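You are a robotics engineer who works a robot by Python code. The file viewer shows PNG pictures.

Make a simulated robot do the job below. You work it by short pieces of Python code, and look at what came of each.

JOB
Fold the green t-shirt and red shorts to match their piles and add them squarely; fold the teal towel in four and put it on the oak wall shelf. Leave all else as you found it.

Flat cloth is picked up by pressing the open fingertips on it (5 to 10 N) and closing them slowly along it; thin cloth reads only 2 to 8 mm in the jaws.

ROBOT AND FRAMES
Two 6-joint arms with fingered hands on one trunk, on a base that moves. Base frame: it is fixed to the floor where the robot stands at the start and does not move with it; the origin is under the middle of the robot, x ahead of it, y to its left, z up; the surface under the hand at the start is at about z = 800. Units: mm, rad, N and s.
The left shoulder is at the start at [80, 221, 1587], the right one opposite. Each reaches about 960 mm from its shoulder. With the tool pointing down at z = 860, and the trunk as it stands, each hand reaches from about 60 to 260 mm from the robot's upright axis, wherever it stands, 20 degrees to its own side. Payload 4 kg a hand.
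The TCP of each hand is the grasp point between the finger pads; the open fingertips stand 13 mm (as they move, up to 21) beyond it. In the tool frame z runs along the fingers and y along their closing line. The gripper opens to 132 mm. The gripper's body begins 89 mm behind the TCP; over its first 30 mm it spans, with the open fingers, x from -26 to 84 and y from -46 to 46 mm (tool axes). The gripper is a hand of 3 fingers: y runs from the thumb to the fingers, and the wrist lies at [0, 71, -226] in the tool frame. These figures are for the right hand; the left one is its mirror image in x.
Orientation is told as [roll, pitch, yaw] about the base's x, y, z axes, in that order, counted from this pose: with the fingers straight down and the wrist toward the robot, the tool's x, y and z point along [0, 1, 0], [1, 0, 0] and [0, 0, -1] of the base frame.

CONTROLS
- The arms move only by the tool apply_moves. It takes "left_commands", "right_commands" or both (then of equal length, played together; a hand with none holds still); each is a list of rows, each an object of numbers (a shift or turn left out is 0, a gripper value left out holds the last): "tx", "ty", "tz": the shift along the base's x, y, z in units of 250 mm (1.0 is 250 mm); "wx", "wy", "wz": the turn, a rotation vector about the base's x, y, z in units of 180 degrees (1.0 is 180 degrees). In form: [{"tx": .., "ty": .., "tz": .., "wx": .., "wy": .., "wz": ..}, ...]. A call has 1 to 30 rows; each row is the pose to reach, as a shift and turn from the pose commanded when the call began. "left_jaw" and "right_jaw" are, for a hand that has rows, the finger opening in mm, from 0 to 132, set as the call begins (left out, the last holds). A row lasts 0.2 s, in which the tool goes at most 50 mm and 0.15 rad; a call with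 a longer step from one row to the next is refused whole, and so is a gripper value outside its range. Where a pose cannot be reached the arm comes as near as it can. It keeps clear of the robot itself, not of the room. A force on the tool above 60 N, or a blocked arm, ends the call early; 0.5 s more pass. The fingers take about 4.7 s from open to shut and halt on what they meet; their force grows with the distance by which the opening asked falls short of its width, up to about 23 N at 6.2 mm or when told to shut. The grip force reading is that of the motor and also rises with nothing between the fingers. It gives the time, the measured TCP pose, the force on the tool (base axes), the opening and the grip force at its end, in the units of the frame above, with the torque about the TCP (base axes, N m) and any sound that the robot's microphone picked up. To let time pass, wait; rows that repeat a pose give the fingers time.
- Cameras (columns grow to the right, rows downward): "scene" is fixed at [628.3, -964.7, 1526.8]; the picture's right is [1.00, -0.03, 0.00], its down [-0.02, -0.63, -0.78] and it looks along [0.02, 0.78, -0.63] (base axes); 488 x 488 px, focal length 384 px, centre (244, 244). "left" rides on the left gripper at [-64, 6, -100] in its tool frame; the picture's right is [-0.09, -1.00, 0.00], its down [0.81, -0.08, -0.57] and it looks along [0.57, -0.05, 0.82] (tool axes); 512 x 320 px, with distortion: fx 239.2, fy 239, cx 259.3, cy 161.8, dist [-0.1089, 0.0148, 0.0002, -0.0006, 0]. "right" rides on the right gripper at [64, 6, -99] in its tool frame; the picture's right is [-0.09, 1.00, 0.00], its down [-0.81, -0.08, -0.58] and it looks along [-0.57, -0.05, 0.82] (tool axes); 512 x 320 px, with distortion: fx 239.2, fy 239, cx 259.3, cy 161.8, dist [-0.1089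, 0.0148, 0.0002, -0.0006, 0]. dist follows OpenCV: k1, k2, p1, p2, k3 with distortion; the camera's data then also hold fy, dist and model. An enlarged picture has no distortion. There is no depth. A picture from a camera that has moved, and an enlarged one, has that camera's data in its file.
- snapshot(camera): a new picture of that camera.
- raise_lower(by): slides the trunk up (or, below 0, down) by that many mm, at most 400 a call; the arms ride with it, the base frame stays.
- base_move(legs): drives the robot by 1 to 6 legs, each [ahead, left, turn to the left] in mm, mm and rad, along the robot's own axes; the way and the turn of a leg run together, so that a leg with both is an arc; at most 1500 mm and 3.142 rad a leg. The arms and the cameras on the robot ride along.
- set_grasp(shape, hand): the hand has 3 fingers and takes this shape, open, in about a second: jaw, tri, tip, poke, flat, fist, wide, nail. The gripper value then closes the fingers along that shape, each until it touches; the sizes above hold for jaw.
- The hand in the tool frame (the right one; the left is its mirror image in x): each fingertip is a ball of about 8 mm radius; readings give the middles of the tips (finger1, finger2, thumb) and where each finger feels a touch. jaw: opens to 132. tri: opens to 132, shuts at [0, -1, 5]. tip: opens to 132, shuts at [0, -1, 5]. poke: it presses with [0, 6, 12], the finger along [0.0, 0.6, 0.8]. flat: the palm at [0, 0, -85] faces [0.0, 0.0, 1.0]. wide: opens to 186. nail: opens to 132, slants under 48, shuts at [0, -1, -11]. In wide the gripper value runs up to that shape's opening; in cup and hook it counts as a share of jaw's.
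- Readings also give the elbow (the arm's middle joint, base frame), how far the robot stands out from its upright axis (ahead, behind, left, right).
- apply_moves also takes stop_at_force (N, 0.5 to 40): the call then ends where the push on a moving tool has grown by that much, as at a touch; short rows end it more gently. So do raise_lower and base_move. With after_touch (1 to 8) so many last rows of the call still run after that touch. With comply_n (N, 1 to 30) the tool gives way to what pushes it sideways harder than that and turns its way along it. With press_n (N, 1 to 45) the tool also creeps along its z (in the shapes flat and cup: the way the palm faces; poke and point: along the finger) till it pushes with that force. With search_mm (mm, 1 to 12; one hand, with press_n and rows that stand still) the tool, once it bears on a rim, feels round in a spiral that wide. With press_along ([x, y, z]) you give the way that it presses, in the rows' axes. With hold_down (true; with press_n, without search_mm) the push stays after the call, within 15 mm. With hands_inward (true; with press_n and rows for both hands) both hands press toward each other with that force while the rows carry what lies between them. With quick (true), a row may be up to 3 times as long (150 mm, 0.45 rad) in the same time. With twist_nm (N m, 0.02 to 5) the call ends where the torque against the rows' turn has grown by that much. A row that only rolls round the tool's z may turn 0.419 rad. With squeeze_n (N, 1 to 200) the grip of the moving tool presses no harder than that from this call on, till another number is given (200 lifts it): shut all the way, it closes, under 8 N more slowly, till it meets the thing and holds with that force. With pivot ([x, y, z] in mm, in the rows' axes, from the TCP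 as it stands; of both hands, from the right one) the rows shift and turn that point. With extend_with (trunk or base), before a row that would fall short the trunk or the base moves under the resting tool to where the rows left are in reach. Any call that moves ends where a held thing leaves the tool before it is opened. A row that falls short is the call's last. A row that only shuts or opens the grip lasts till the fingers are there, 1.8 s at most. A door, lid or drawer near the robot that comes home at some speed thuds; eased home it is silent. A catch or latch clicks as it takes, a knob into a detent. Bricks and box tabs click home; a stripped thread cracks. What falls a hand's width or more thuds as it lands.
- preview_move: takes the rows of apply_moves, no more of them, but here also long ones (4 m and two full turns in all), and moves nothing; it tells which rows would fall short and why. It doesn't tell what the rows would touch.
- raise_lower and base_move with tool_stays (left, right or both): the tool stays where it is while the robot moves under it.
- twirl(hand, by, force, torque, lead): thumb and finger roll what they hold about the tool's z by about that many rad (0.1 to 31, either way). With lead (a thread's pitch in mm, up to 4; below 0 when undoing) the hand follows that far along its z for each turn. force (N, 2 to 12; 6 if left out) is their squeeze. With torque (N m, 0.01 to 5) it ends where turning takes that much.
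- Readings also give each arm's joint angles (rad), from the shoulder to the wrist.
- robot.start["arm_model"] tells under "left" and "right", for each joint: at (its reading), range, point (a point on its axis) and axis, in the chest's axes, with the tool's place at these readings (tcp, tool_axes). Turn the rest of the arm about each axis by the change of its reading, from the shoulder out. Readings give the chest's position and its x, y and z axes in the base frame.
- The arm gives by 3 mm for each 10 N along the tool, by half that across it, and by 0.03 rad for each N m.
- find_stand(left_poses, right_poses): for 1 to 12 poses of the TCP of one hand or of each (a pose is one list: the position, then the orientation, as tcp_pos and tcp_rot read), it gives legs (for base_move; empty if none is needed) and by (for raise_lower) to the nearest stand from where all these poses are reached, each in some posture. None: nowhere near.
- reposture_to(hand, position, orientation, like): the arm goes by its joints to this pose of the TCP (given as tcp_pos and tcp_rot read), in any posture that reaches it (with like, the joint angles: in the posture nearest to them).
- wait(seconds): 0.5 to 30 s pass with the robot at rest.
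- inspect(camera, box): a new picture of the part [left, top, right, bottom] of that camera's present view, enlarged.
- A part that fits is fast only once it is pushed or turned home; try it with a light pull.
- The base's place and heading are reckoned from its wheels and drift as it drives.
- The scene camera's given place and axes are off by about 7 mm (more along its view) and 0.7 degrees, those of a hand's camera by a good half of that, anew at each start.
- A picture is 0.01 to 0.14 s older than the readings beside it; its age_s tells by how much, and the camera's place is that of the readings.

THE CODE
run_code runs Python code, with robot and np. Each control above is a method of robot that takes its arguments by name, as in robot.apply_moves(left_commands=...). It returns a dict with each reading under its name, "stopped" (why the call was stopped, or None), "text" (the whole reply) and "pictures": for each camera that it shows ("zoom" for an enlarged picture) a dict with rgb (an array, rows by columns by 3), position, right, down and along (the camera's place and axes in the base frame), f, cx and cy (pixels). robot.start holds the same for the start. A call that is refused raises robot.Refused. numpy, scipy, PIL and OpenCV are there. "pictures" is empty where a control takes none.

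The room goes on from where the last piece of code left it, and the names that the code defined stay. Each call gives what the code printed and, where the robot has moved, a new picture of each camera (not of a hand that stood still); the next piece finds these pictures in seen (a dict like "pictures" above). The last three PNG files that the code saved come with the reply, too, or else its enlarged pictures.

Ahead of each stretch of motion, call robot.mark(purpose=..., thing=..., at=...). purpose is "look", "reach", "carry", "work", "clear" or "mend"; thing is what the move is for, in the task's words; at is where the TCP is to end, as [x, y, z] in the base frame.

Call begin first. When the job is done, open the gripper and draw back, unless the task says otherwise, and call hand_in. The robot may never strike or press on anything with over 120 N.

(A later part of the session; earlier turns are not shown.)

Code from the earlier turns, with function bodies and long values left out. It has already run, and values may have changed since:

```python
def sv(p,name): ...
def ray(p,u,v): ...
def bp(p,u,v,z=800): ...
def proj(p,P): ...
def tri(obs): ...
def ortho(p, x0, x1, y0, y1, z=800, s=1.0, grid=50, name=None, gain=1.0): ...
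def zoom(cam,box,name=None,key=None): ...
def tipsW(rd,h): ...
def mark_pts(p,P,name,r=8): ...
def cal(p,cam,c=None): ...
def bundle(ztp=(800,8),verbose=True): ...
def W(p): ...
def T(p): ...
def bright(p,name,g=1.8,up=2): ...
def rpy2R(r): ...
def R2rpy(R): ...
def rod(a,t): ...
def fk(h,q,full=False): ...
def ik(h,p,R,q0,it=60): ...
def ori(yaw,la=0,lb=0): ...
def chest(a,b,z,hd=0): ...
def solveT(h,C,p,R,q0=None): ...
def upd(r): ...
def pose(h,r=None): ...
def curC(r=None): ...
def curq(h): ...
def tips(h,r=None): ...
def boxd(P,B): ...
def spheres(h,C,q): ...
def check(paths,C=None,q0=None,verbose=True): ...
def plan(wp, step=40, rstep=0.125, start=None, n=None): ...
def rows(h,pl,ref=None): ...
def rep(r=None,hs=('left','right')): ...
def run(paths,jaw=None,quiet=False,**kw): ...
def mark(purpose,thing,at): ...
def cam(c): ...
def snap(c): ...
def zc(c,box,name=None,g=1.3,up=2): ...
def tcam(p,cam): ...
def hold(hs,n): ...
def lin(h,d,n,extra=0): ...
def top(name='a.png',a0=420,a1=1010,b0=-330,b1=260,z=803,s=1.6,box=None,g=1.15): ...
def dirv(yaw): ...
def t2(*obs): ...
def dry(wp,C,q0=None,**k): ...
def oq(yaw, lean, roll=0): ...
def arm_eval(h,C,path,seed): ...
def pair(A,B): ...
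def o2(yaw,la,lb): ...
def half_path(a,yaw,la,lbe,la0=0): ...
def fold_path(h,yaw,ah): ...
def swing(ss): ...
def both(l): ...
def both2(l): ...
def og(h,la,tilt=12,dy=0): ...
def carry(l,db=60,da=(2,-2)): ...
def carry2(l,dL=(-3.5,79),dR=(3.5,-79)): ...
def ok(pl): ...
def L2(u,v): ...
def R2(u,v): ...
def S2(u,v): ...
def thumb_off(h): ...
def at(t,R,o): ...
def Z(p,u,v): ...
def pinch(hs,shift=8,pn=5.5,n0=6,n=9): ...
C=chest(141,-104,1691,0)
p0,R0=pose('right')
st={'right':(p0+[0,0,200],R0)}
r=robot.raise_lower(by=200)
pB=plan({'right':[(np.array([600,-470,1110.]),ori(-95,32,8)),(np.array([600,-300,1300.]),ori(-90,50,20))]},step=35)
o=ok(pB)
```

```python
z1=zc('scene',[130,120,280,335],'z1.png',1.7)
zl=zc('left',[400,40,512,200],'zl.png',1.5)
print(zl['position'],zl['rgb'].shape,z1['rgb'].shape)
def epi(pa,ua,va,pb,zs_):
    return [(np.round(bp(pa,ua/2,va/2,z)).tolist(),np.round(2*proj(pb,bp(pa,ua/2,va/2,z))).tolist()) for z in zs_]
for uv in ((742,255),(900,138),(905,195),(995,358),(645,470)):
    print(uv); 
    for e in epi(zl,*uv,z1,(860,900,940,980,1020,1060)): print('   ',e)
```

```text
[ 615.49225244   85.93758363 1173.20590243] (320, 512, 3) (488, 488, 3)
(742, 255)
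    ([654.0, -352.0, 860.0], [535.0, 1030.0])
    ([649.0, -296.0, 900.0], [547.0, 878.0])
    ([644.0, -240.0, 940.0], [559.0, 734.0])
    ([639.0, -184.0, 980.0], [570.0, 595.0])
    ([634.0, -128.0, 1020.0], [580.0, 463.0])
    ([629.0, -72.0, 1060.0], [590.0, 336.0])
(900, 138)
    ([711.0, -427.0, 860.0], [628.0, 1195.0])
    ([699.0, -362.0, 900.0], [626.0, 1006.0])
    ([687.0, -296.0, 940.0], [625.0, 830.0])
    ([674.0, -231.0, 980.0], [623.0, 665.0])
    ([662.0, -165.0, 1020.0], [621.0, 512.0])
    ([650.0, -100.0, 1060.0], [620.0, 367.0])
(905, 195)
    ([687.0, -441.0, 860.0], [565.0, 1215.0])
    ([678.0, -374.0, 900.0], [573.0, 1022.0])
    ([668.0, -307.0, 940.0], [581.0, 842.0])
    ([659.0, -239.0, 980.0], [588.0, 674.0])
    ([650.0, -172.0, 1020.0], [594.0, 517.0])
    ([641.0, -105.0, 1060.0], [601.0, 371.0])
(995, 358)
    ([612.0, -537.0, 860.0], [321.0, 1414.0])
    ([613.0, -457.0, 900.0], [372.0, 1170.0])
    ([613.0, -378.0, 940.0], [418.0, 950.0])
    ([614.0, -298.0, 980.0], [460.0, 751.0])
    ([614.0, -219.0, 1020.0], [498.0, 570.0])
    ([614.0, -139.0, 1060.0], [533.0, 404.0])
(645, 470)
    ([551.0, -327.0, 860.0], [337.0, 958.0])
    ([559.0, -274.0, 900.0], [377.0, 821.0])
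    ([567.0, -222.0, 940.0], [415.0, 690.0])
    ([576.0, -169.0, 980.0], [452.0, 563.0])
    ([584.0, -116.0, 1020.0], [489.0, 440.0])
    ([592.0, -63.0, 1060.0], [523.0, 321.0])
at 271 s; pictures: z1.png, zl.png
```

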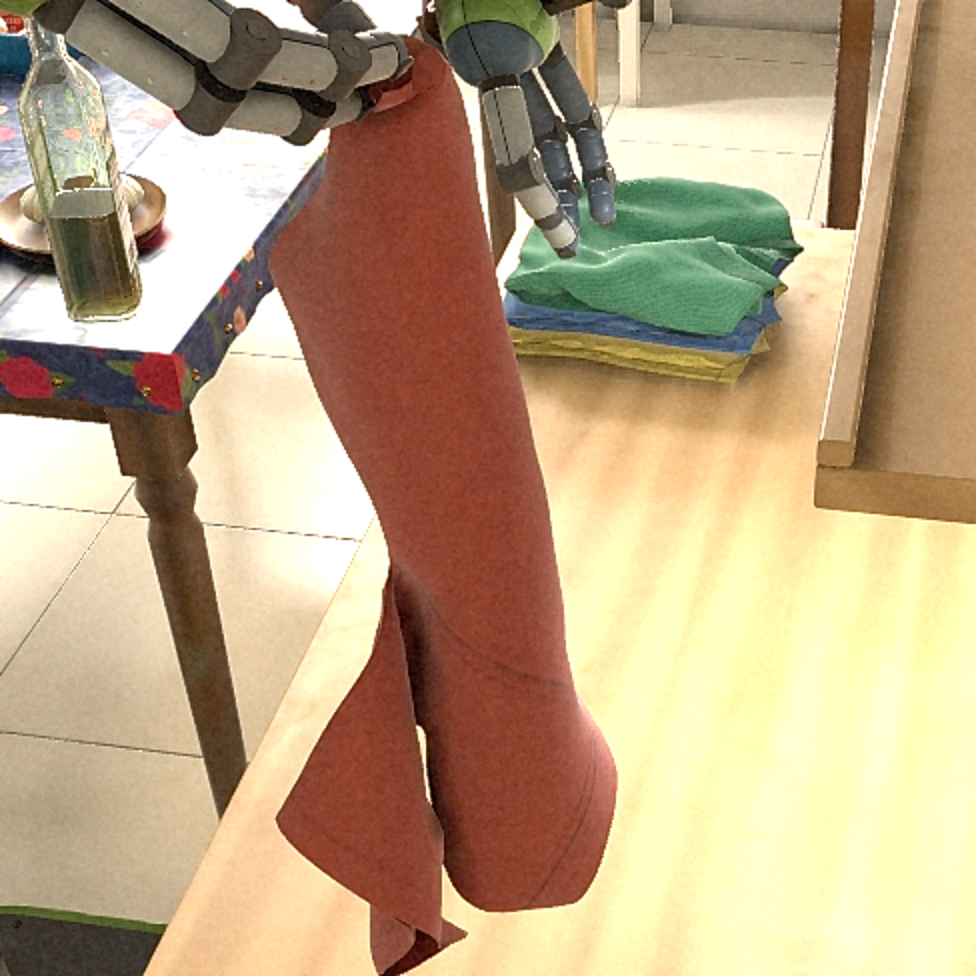

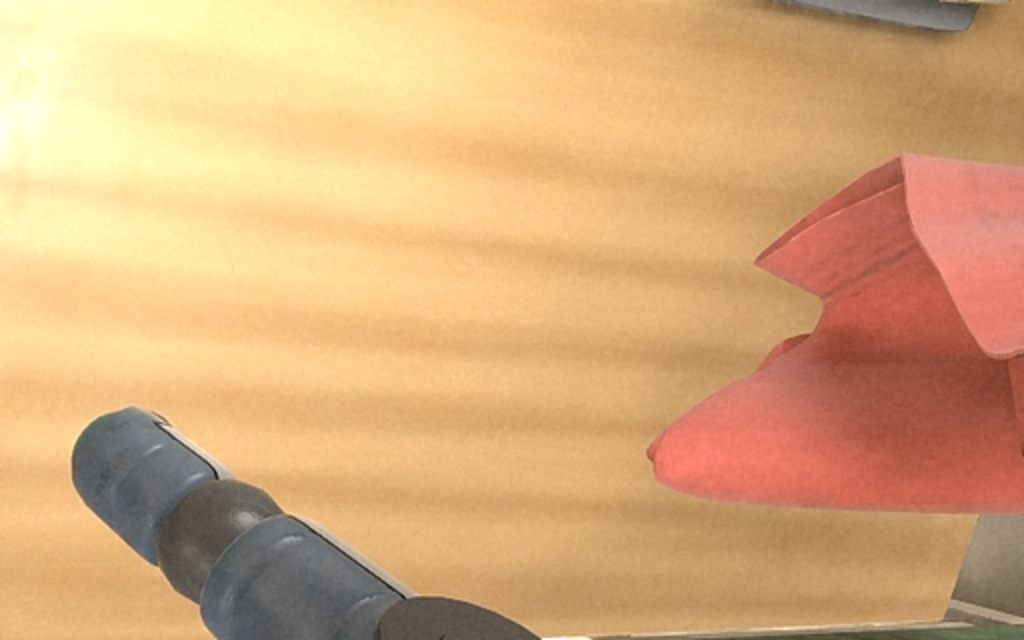

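```python
def Rz_x(z,x):
    z=np.array(z,float); z/=np.linalg.norm(z); x=np.array(x,float); x=x-z*(x@z); x/=np.linalg.norm(x); y=np.cross(z,x); return np.stack([x,y,z],1)
print(np.round(pose('left')[1],2))
Rv=Rz_x([0.5,-0.85,-0.08],[0,0,-1])
wp={'left':[(np.array([545,-120,1020.]),Rv)]}
p1=plan(wp,step=40); check(p1); o=ok(p1); print(o,len(p1['left']))
```

```text
[[-0.93  0.03  0.37]
 [-0.03  0.99 -0.17]
 [-0.37 -0.17 -0.91]]
left bad [] shelf 129.0 @ 0 table 166.0 elbow 1.31 2.01 j5 1.46 j6 1.49 1.67 j7 1.29
  between arms 268 @ 2
True 13
at 274 s; pictures: scene
```

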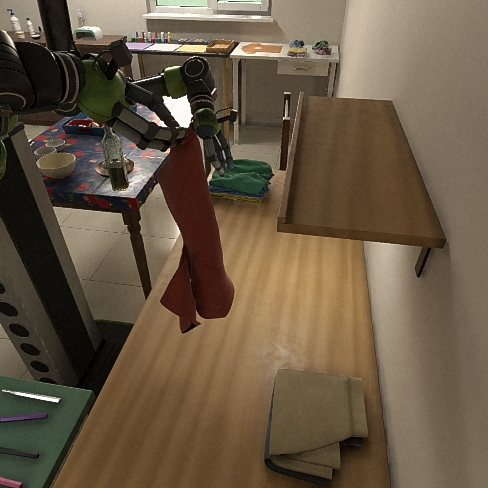

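```python
mark('reach','red shorts waist corner',[545,-120,1020])
run(p1,jaw={'left':50})
p,R=pose('right'); print(np.round([R.T@(t-p) for t in np.array(tips('right'))],1).tolist())
z1=zc('scene',[130,120,290,345],'z1.png',1.7)
zl=zc('left',[150,0,470,240],'zl.png',1.5)
```

```text
t 277.0 stopped None chest [ 140. -103. 1588.] []
  left [ 544.5 -119.7 1020. ] yaw 31 z [ 0.51 -0.86 -0.08] F [ 1.3 -0.5  1.6] gap 49.4 gf 0.1 tipz [1031.7 1007.  1019.7] {}
[[12.3, 3.9, 4.8], [-11.4, 5.1, 4.2], [-0.5, -5.9, 4.3]]
at 277 s; pictures: scene, left, z1.png, zl.png
```

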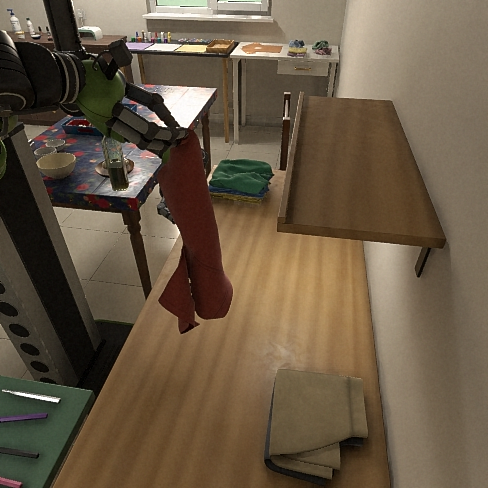

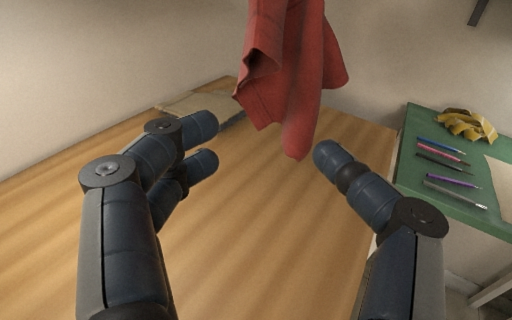

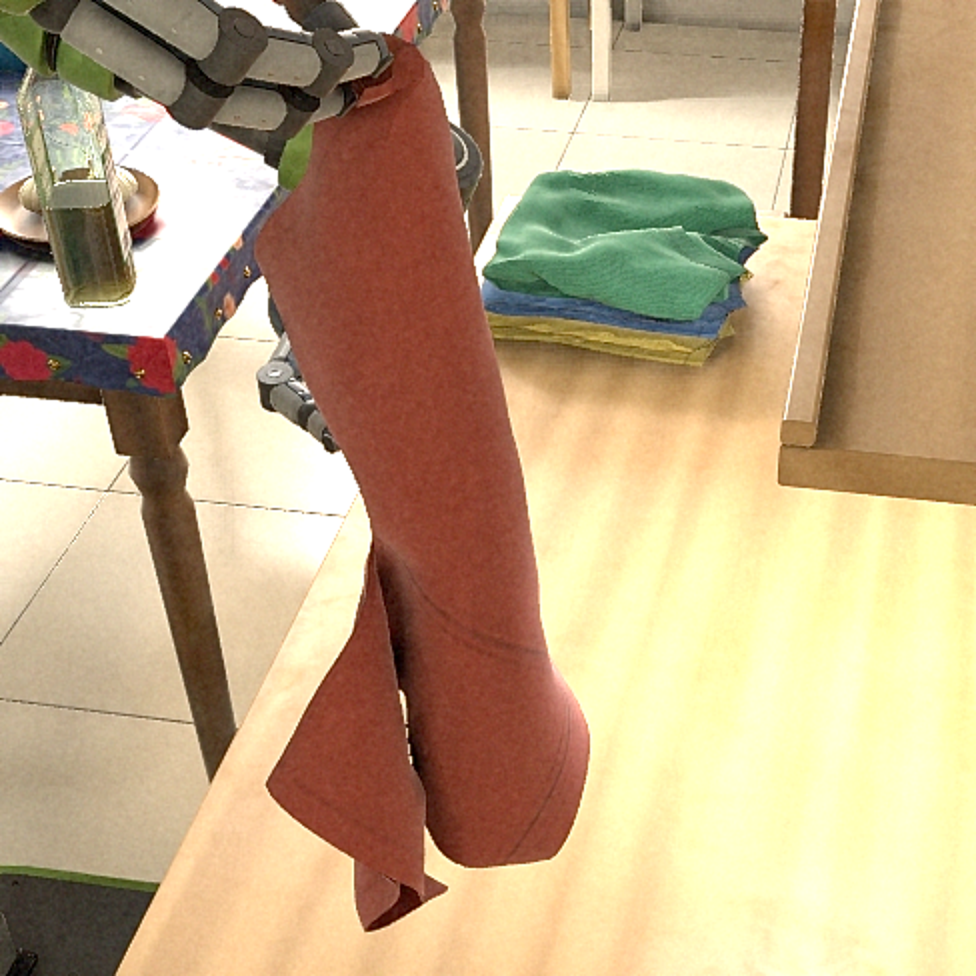

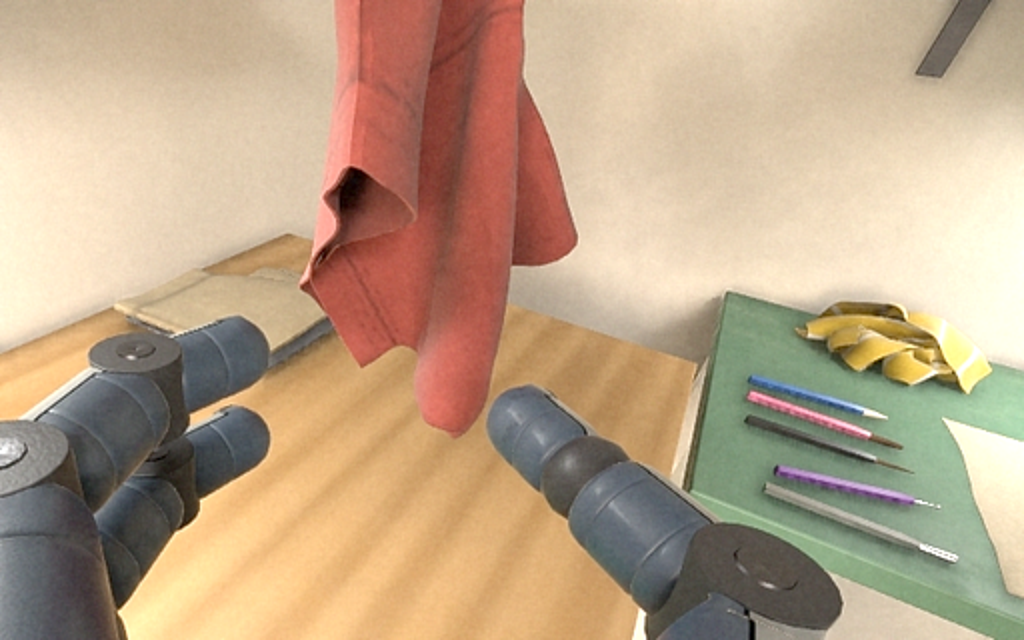

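```python
zl2=zc('left',[215,0,315,125],'zl.png',1.6)
print(zl2['position'])
print([np.round(bp(zl,350/2,168/2,z)) for z in (1020,1000,990,980,970,960)])
```

```text
[ 504.80496651  -33.82990122 1095.3304836 ]
[array([ 663., -296., 1020.]), array([ 705., -366., 1000.]), array([ 726., -401.,  990.]), array([ 747., -436.,  980.]), array([ 768., -471.,  970.]), array([ 789., -506.,  960.])]
at 277 s; pictures: zl.png
```

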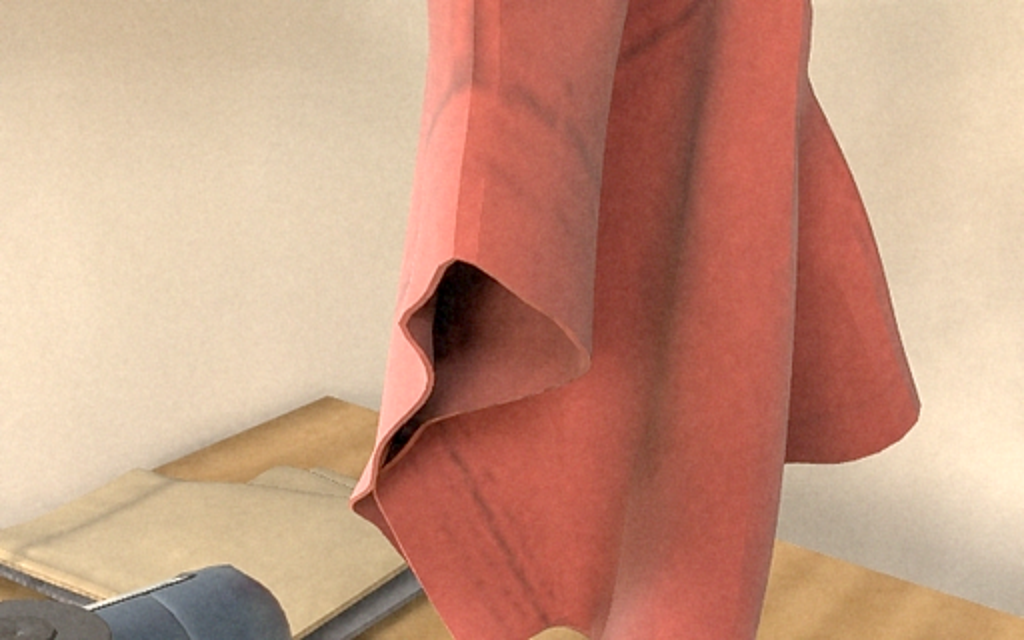

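```python
wp={'left':[(np.array([588,-170,1046.]),Rv)]}
p1=plan(wp,step=25); check(p1)
run(p1)
zl3=zc('left',[190,0,350,170],'zl.png',1.6)
```

```text
left bad [] shelf 178.0 @ 3 table 171.0 elbow 1.3 1.31 j5 1.52 j6 1.53 1.64 j7 0.35
  between arms 246 @ 3
t 278.9 stopped None chest [ 141. -104. 1588.] []
  left [ 588.4 -170.3 1046. ] yaw 31 z [ 0.51 -0.86 -0.08] F [ 1.  -0.3  0.6] gap 49.4 gf 0.1 tipz [1057.6 1032.9 1045.7] {}
at 279 s; pictures: scene, left, zl.png
```

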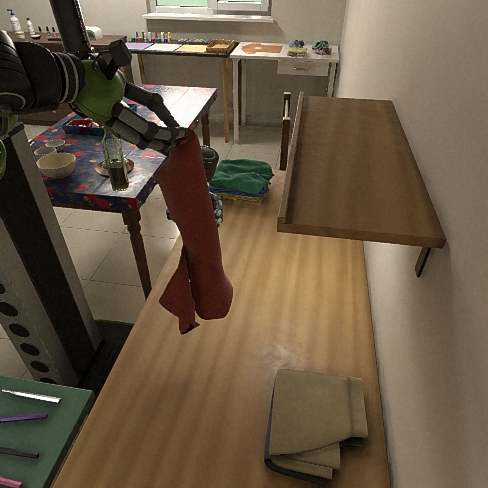

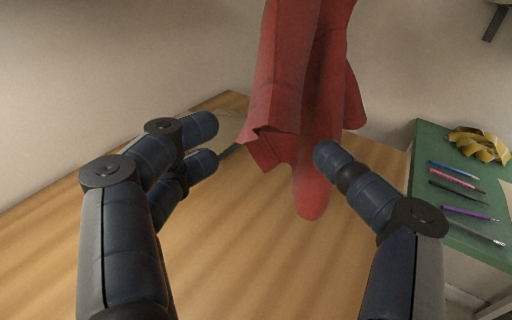

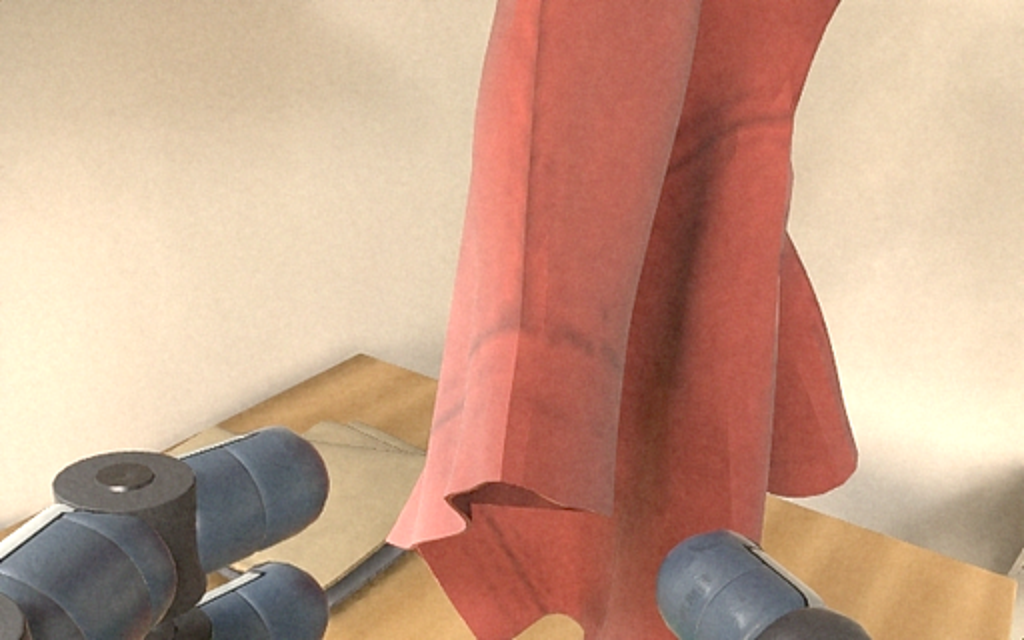

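```python
c=tri([Z(zl2,456,260),Z(zl3,500,482)]); print('corner',c)
print('band',tri([Z(zl2,466,88),Z(zl3,520,330)]))
print('bulge',tri([Z(zl2,590,362),Z(zl3,612,515)]))
print('kink',tri([Z(zl2,400,324),Z(zl3,447,497)]))
print('far',tri([Z(zl2,352,503),Z(zl3,388,542)]))
p,R=pose('left'); print(R.T@(c[0]-p))
```

```text
corner (array([ 599.9, -191.4, 1050.6]), [0.1, 0.1])
band (array([ 605.1, -200.9, 1071.4]), [0.6, 0.6])
bulge (array([ 591. , -226.3, 1029.7]), [0.2, 0.2])
kink (array([ 616.6, -203. , 1035.3]), [0.3, 0.3])
far (array([ 675.4, -270.5,  961.4]), [0.2, 0.2])
[-6.4776225  -0.83011132 23.61911984]
at 279 s; pictures: none, as the robot has not moved
```

```python
tgt=c[0]+21*R[:,2]+np.array([0,0,5])-4*R[:,1]
print(tgt)
mark('reach','red shorts waist corner',list(tgt))
run(plan({'left':[(tgt,Rv)]},step=12),quiet=True)
run(hold(['left'],8),jaw={'left':0})
p,R=pose('left'); print(np.round([R.T@(t-p) for t in np.array(tips('left'))],1).tolist())
zl3=zc('left',[170,40,350,220],'zl.png',1.6)
```

```text
[ 607.10957329 -211.45781649 1053.95499223]
t 284.4 stopped None chest [ 141. -104. 1588.] []
  left [ 606.8 -211.2 1053.9] yaw 30 z [ 0.5  -0.86 -0.09] F [ 1.6 -1.1  0.6] gap 0.0 gf 22.7 tipz [1064.8 1041.6 1053.9] {}
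[[-11.4, 5.9, 5.8], [11.7, 3.7, 7.9], [-0.4, -8.5, 4.9]]
at 284 s; pictures: scene, left, zl.png
```

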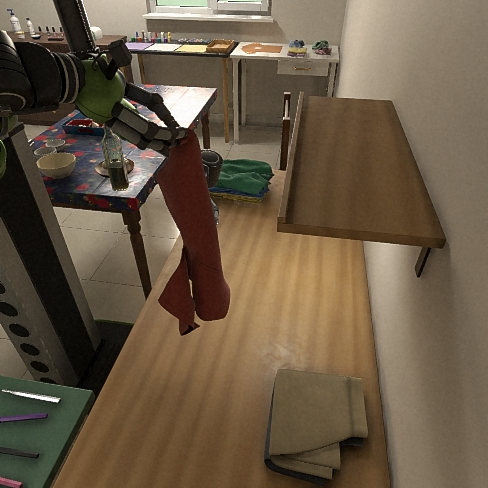

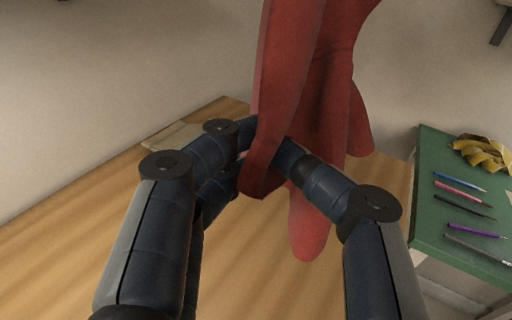

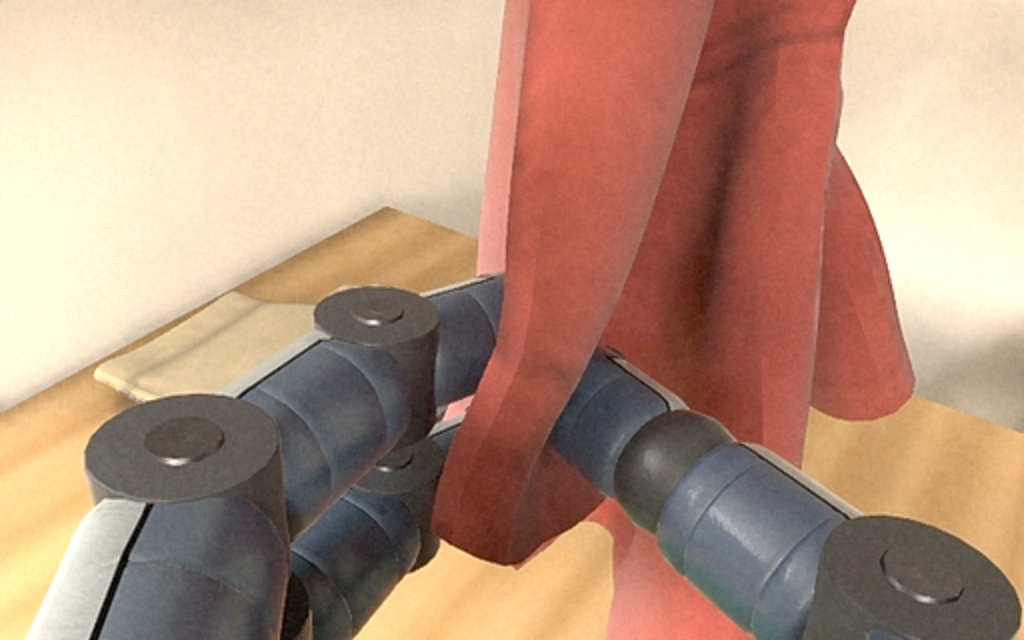

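```python
from scipy.spatial.transform import Rotation as Rot, Slerp
def Rside(h,th,inw=45):
    s=1 if h=='right' else -1
    z=np.array([0,s*np.sin(np.radians(inw)),-np.cos(np.radians(inw))]); y=np.array([1.,0,0]); x=np.cross(y,z)
    R=np.stack([x,y,z],1)
    return Rot.from_rotvec([0,-np.radians(th),0]).as_matrix()@R
print(np.round(Rside('right',45),2))
pL,RL0=pose('left'); pR,RR0=pose('right')
def spread(aT,zT,th,inw,d1=268,bm=-105,N=8):
    d0=np.linalg.norm(pL-pR); u0=(pL-pR)/d0; u1=np.array([0,1.,0]); m0=(pL+pR)/2; m1=np.array([aT,bm,zT])
    om=np.arccos(u0@u1); wp={'left':[],'right':[]}
    sL=Slerp([0,1],Rot.from_matrix([RL0,Rside('left',th,inw)])); sR=Slerp([0,1],Rot.from_matrix([RR0,Rside('right',th,inw)]))
    for i in range(1,N+1):
        t=i/N; u=(np.sin((1-t)*om)*u0+np.sin(t*om)*u1)/np.sin(om); d=d0+(d1-d0)*t-8*np.sin(np.pi*t); m=m0+(m1-m0)*t
        wp['left'].append((m+u*d/2,sL(t).as_matrix())); wp['right'].append((m-u*d/2,sR(t).as_matrix()))
    return wp
for th,inw in ((45,45),(55,35),(65,35),(65,45)):
    wp=spread(560,1230,th,inw); print(th,inw)
    for h,b in (('left',29),('right',-239)):
        wp[h]+= [(np.array([500,b,1190.]),Rside(h,th,inw))]
    p1=plan(wp,step=40); check(p1)
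```

```text
[[-0.5   0.71  0.5 ]
 [ 0.71  0.    0.71]
 [ 0.5   0.71 -0.5 ]]
45 45
left bad [(9, np.float64(0.06)), (10, np.float64(0.14)), (11, np.float64(0.23)), (12, np.float64(0.32)), (13, np.float64(0.42)), (14, np.float64(0.53)), (15, np.float64(0.54)), (16, np.float64(0.46)), (17, np.float64(0.39))] shelf 134.0 @ 13 table 213.0 elbow 1.32 2.43 j5 1.49 j6 1.47 1.96 j7 0.47
right bad [(4, np.float64(0.07)), (5, np.float64(0.16)), (6, np.float64(0.24)), (7, np.float64(0.32)), (8, np.float64(0.4)), (9, np.float64(0.46)), (10, np.float64(0.52)), (11, np.float64(0.56)), (12, np.float64(0.59)), (13, np.float64(0.6)), (14, np.float64(0.58)), (15, np.float64(0.55)), (16, np.float64(0.47)), (17, np.float64(0.43))] shelf 145.0 @ 14 table 336.0 elbow 2.37 2.47 j5 1.4 j6 1.75 1.96 j7 1.35
  between arms 211 @ 0
55 35
left bad [(12, np.float64(0.03)), (13, np.float64(0.09)), (14, np.float64(0.16)), (15, np.float64(0.14)), (16, np.float64(0.02))] shelf 148.0 @ 2 table 214.0 elbow 1.33 2.52 j5 1.49 j6 1.46 1.96 j7 0.48
right bad [(4, np.float64(0.03)), (5, np.float64(0.1)), (6, np.float64(0.16)), (7, np.float64(0.22)), (8, np.float64(0.27)), (9, np.float64(0.3)), (10, np.float64(0.32)), (11, np.float64(0.32)), (12, np.float64(0.3)), (13, np.float64(0.26)), (14, np.float64(0.21)), (15, np.float64(0.14)), (16, np.float64(0.03))] shelf 165.0 @ 12 table 337.0 elbow 2.46 2.52 j5 1.35 j6 1.74 1.96 j7 1.35
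  between arms 210 @ 0
65 35
left bad [] shelf 152.0 @ 1 table 213.0 elbow 1.33 2.52 j5 1.49 j6 1.45 1.86 j7 0.64
right bad [(5, np.float64(0.01)), (6, np.float64(0.05)), (7, np.float64(0.09)), (8, np.float64(0.11)), (9, np.float64(0.12)), (10, np.float64(0.12)), (11, np.float64(0.1)), (12, np.float64(0.07)), (13, np.float64(0.02))] shelf 178.0 @ 9 table 337.0 elbow 2.48 2.51 j5 1.34 j6 1.7 1.96 j7 1.34
  between arms 187 @ 18
65 45
left bad [] shelf 150.0 @ 2 table 212.0 elbow 1.32 2.43 j5 1.49 j6 1.46 1.96 j7 0.83
right bad [(5, np.float64(0.02)), (6, np.float64(0.08)), (7, np.float64(0.12)), (8, np.float64(0.16)), (9, np.float64(0.18)), (10, np.float64(0.19)), (11, np.float64(0.19)), (12, np.float64(0.17)), (13, np.float64(0.14)), (14, np.float64(0.09)), (15, np.float64(0.03))] shelf 171.0 @ 11 table 338.0 elbow 2.41 2.48 j5 1.35 j6 1.74 1.96 j7 1.33
  between arms 171 @ 18
at 284 s; pictures: none, as the robot has not moved
```

```python
for th,inw,aT,zT in ((80,30,560,1210),(85,35,560,1210),(75,25,540,1205),(90,30,560,1210)):
    wp=spread(aT,zT,th,inw); print(th,inw,aT,zT)
    for h,b in (('left',29),('right',-239)):
        wp[h]+= [(np.array([505,b,1185.]),Rside(h,th,inw)),(np.array([620,b,1050.]),Rside(h,th-10,inw)),(np.array([780,b,915.]),Rside(h,60,inw))]
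    p1=plan(wp,step=40); check(p1)
```

```text
80 30 560 1210
left bad [] shelf 77.0 @ 29 table 114.0 elbow 0.97 2.45 j5 1.49 j6 1.0 1.49 j7 0.77
right bad [] shelf 77.0 @ 29 table 114.0 elbow 0.98 2.52 j5 1.33 j6 1.01 1.86 j7 1.34
  between arms 182 @ 18
85 35 560 1210
left bad [] shelf 74.0 @ 29 table 111.0 elbow 0.88 2.39 j5 1.49 j6 1.03 1.48 j7 1.01
right bad [] shelf 74.0 @ 29 table 111.0 elbow 0.89 2.5 j5 1.33 j6 1.04 1.84 j7 1.33
  between arms 134 @ 18
75 25 540 1205
left bad [] shelf 81.0 @ 28 table 116.0 elbow 1.03 2.5 j5 1.49 j6 0.98 1.5 j7 0.54
right bad [] shelf 81.0 @ 28 table 116.0 elbow 1.04 2.56 j5 1.33 j6 0.98 1.89 j7 1.34
  between arms 181 @ 19
90 30 560 1210
left bad [] shelf 77.0 @ 30 table 114.0 elbow 0.97 2.38 j5 1.49 j6 0.96 1.44 j7 0.99
right bad [] shelf 77.0 @ 30 table 114.0 elbow 0.98 2.53 j5 1.32 j6 0.97 1.79 j7 1.33
  between arms 159 @ 19
at 284 s; pictures: none, as the robot has not moved
```

```python
wp=spread(560,1215,78,30)
p1=plan(wp,step=35); check(p1); o=ok(p1); print(o,len(p1['left']))
if o:
    mark('work','red shorts',[560,29,1215])
    run(p1)
    for h in ('left','right'):
        p,R=pose(h); print(np.round([R.T@(t-p) for t in np.array(tips(h))],1).tolist())
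    z1=zc('scene',[90,60,290,330],'z1.png',1.6)
```

```text
left bad [] shelf 155.0 @ 0 table 212.0 elbow 1.33 2.46 j5 1.49 j6 1.38 1.52 j7 0.57
right bad [] shelf 178.0 @ 0 table 338.0 elbow 2.46 2.52 j5 1.33 j6 1.4 1.88 j7 1.34
  between arms 202 @ 15
True 18
t 288.7 stopped None chest [ 140. -103. 1588.] []
  left [ 559.8   28.9 1215.7] yaw -1 z [ 0.85 -0.5  -0.18] F [ 0.3 -1.   0.2] gap 0.0 gf 22.6 tipz [1221.  1216.8 1206.6] {}
  right [ 559.2 -238.2 1215.5] yaw 0 z [ 0.85  0.5  -0.19] F [ 2.9 -0.6  0.1] gap 0.0 gf 23.4 tipz [1218.9 1218.5 1209.3] {}
[[-11.9, 5.2, 5.6], [11.7, 3.7, 7.9], [-0.4, -8.5, 4.9]]
[[12.2, 3.0, 4.7], [-11.4, 5.1, 4.2], [0.1, -5.7, 3.4]]
at 289 s; pictures: scene, right, left, z1.png
```

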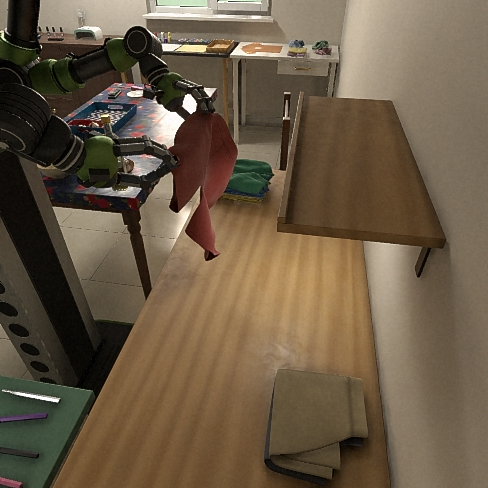

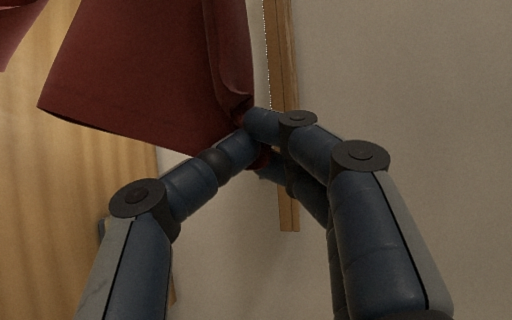

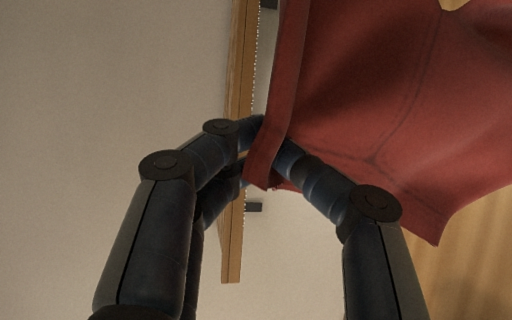

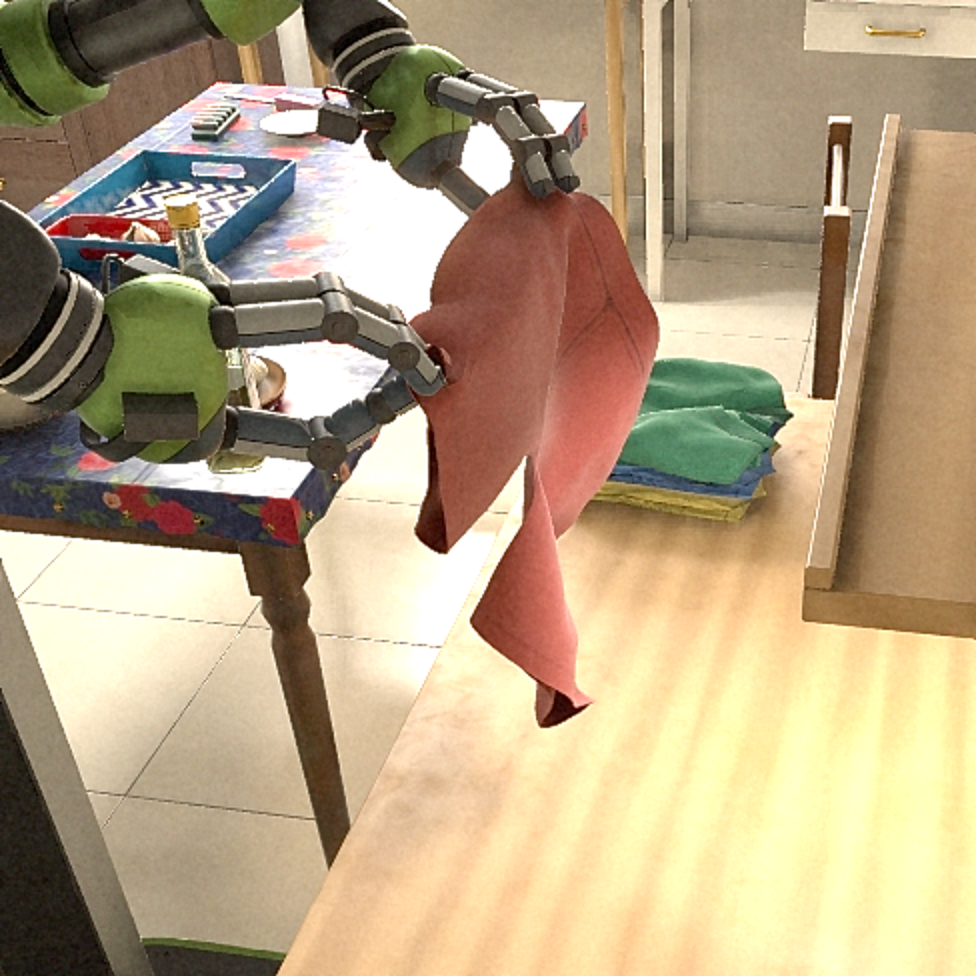

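```python
shl=zc('left',[190,100,290,300],'zl.png',1.6); shr=zc('right',[230,60,330,260],'zr.png',1.6)
shl_full=cam('left'); shr_full=cam('right')
for uv in ((545,727),(592,705),(472,622),(446,553),(527,455)):
    print(uv,[np.round(bp(z1,uv[0]/2,uv[1]/2,z)).tolist() for z in (860,900,950,1000,1050)])
print('inner hem',tri([Z(z1,446,553),(shr_full,38,106)]))
print('crotch',tri([Z(z1,527,455),(shl_full,446,10)]))
print('waist2',[np.round(bp(shl_full,437,246,z)).tolist() for z in (1040,1020,1000,980)])
```

```text
(545, 727) [[568.0, -91.0, 860.0], [582.0, -135.0, 900.0], [599.0, -190.0, 950.0], [616.0, -246.0, 1000.0], [633.0, -301.0, 1050.0]]
(592, 705) [[597.0, -61.0, 860.0], [609.0, -107.0, 900.0], [624.0, -165.0, 950.0], [639.0, -222.0, 1000.0], [654.0, -279.0, 1050.0]]
(472, 622) [[480.0, 24.0, 860.0], [499.0, -27.0, 900.0], [522.0, -91.0, 950.0], [546.0, -155.0, 1000.0], [570.0, -218.0, 1050.0]]
(446, 553) [[430.0, 116.0, 860.0], [452.0, 59.0, 900.0], [479.0, -11.0, 950.0], [507.0, -82.0, 1000.0], [534.0, -153.0, 1050.0]]
(527, 455) [[457.0, 288.0, 860.0], [477.0, 222.0, 900.0], [503.0, 138.0, 950.0], [528.0, 54.0, 1000.0], [553.0, -29.0, 1050.0]]
inner hem (array([ 546.7, -195.7, 1076.8]), [4.4, 4.4])
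crotch (array([ 570.6,  -85.8, 1084.5]), [0.3, 0.3])
waist2 [[590.0, 103.0, 1040.0], [604.0, 110.0, 1020.0], [617.0, 118.0, 1000.0], [631.0, 126.0, 980.0]]
at 292 s; pictures: zl.png, zr.png
```

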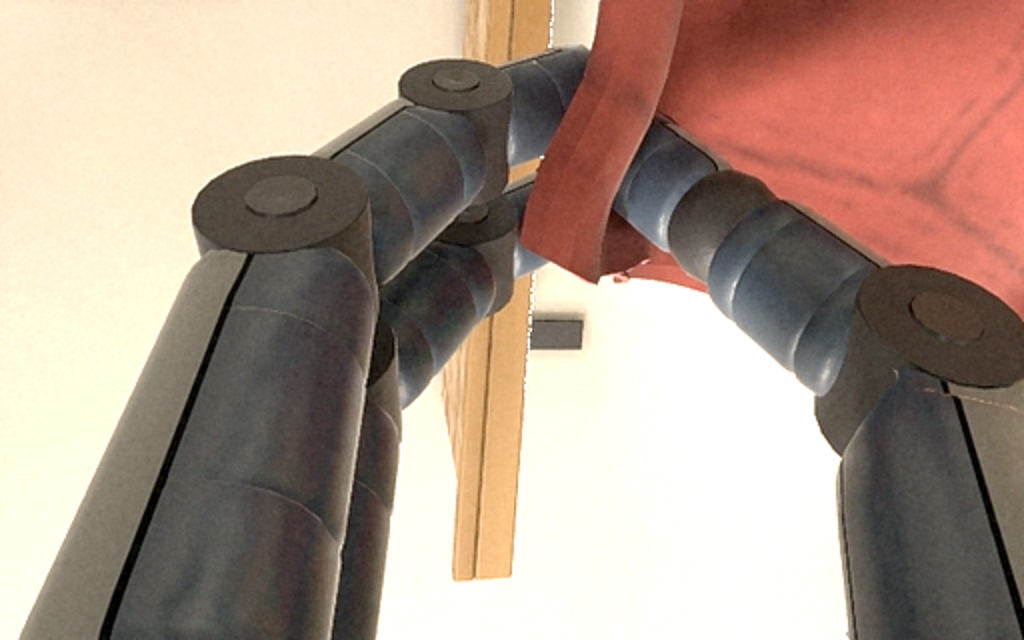

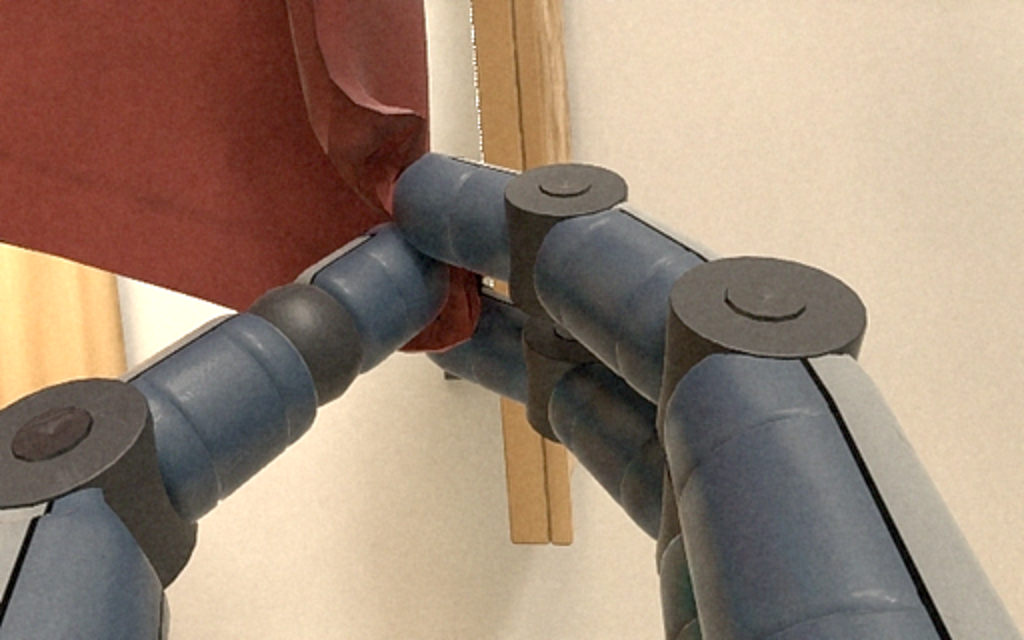

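```python
def two(a,z,th,da=0,bm=-105,d=268,inw=30):
    hb=np.sqrt(d*d-da*da)/2
    return {'left':(np.array([a-da/2,bm+hb,z],float),Rside('left',th,inw)),'right':(np.array([a+da/2,bm-hb,z],float),Rside('right',th,inw))}
def seq(L): return {h:[x[h] for x in L] for h in ('left','right')}
wp=seq([two(500,1150,80),two(495,1122,80),two(565,1070,76,10),two(650,995,70,25),two(735,925,62,40),two(805,872,58,50)])
p1=plan(wp,step=24); check(p1); o=ok(p1); print(o,len(p1['left']))
```

```text
left bad [] shelf 100.0 @ 24 table 73.0 elbow 0.64 2.46 j5 0.6 j6 0.86 1.33 j7 0.89
right bad [(23, np.float64(0.02)), (24, np.float64(0.08))] shelf 14.0 @ 23 table 84.0 elbow 0.03 2.46 j5 0.77 j6 0.56 1.37 j7 1.1
  between arms 173 @ 4
["right hand would fall short: row 3, 4, 5, 6, 7, 25 (row 3: the arm would meet the robot's body; short by 8.0 mm and 0.0 rad; the last pose is in reach with the trunk moved by -100.0 mm; with extend_with the robot looks for a place from which the rows are in reach)"]
False 25
at 292 s; pictures: scene
```

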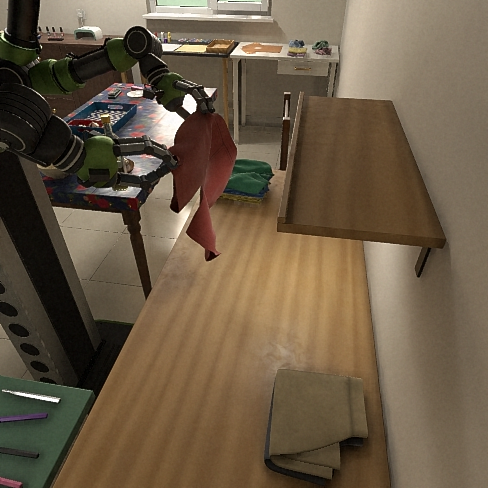

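```python
wp=seq([two(520,1215,80)])
p1=plan(wp,step=20); check(p1); o=ok(p1); print(o)
C=chest(140,-103,1493,0)
st=two(520,1120,80)
wp2=seq([two(585,1068,76,10),two(665,995,70,25),two(745,925,62,40),two(815,872,58,50)])
p2=plan(wp2,step=22,start=st); check(p2,C); print(len(p2['left']))
if o:
    run(p1,quiet=True)
    r=robot.raise_lower(by=-95); upd(r); rep()
    p2=plan(wp2,step=22); o=ok(p2); print(o)
    z1=zc('scene',[110,120,290,330],'z1.png',1.5)
```

```text
left bad [] shelf 203.0 @ 0 table 379.0 elbow 2.47 2.51 j5 0.51 j6 1.28 1.36 j7 0.67
right bad [] shelf 204.0 @ 0 table 380.0 elbow 2.47 2.51 j5 0.55 j6 1.31 1.39 j7 0.74
  between arms 202 @ 0
True
left bad [] shelf 94.0 @ 20 table 73.0 elbow 1.18 2.48 j5 0.5 j6 1.2 1.31 j7 0.66
right bad [] shelf 69.0 @ 19 table 73.0 elbow 0.93 2.47 j5 0.53 j6 1.13 1.33 j7 0.71
  between arms 203 @ 2
21
t 294.6 stopped None chest [ 139. -103. 1531.] []
  left [ 520.3   29.  1158.4] yaw 1 z [ 0.85 -0.5  -0.15] F [ 0.  -0.6  0.4] gap 0.0 gf 23.2 tipz [1163.8 1159.8 1149.3] {}
  right [ 520.  -238.9 1159. ] yaw 1 z [ 0.85  0.5  -0.15] F [ 2.7 -0.7 -0.2] gap 0.0 gf 22.6 tipz [1162.2 1162.5 1152.9] {}
True
at 295 s; pictures: scene, right, left, z1.png
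```

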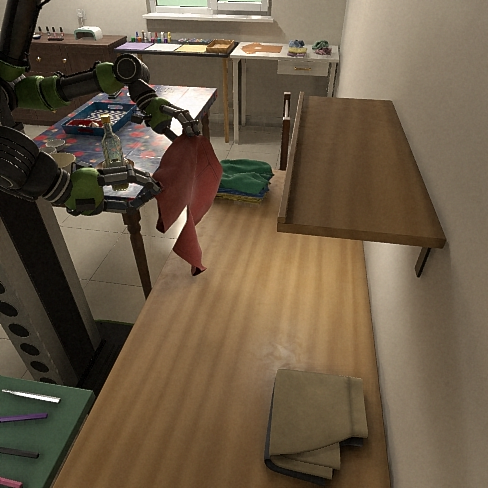

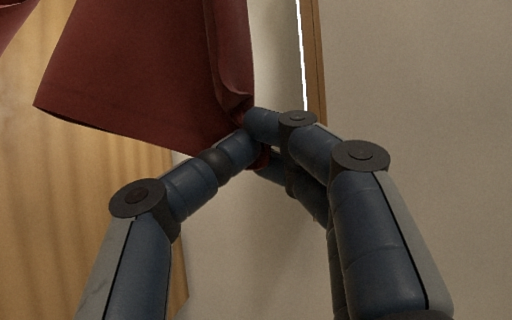

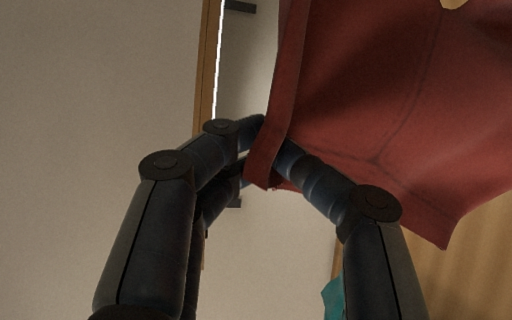

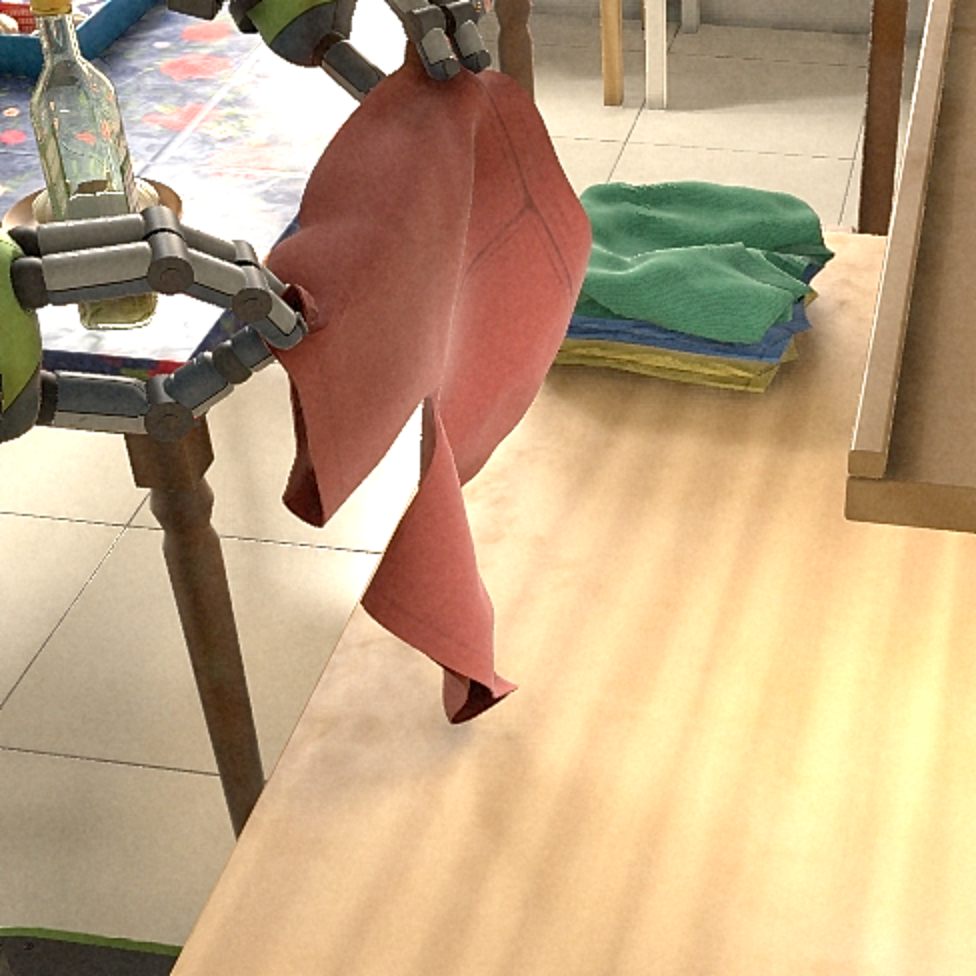

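```python
wp2=seq([two(525,1128,80),two(585,1075,76,10),two(665,1000,70,25),two(745,928,62,40),two(812,875,58,50)])
p2=plan(wp2,step=22); check(p2); o=ok(p2); print(o,len(p2['left']))
if o:
    mark('work','red shorts',[787,26,875])
    run(p2)
    z1=zc('scene',[140,170,320,350],'z1.png',1.2)
    top('ts.png',420,880,-330,160,808,1.9)
```

```text
left bad [] shelf 94.0 @ 21 table 76.0 elbow 1.01 2.47 j5 0.52 j6 1.09 1.25 j7 0.71
right bad [] shelf 68.0 @ 20 table 76.0 elbow 0.73 2.47 j5 0.55 j6 1.0 1.28 j7 0.77
  between arms 203 @ 3
True 22
t 301.1 stopped None chest [ 143. -103. 1531.] []
  left [787.6  26.5 874.5] yaw 0 z [ 0.73 -0.5  -0.46] F [ 0.3 -1.6  1.3] gap 0.0 gf 23.0 tipz [879.5 871.3 865.1] {}
  right [ 837.9 -237.3  874. ] yaw 0 z [ 0.74  0.5  -0.45] F [ 1.7 -0.3 -0.4] gap 0.0 gf 23.4 tipz [877.7 873.4 867.6] {}
at 301 s; pictures: scene, right, left, z1.png, ts.png
```

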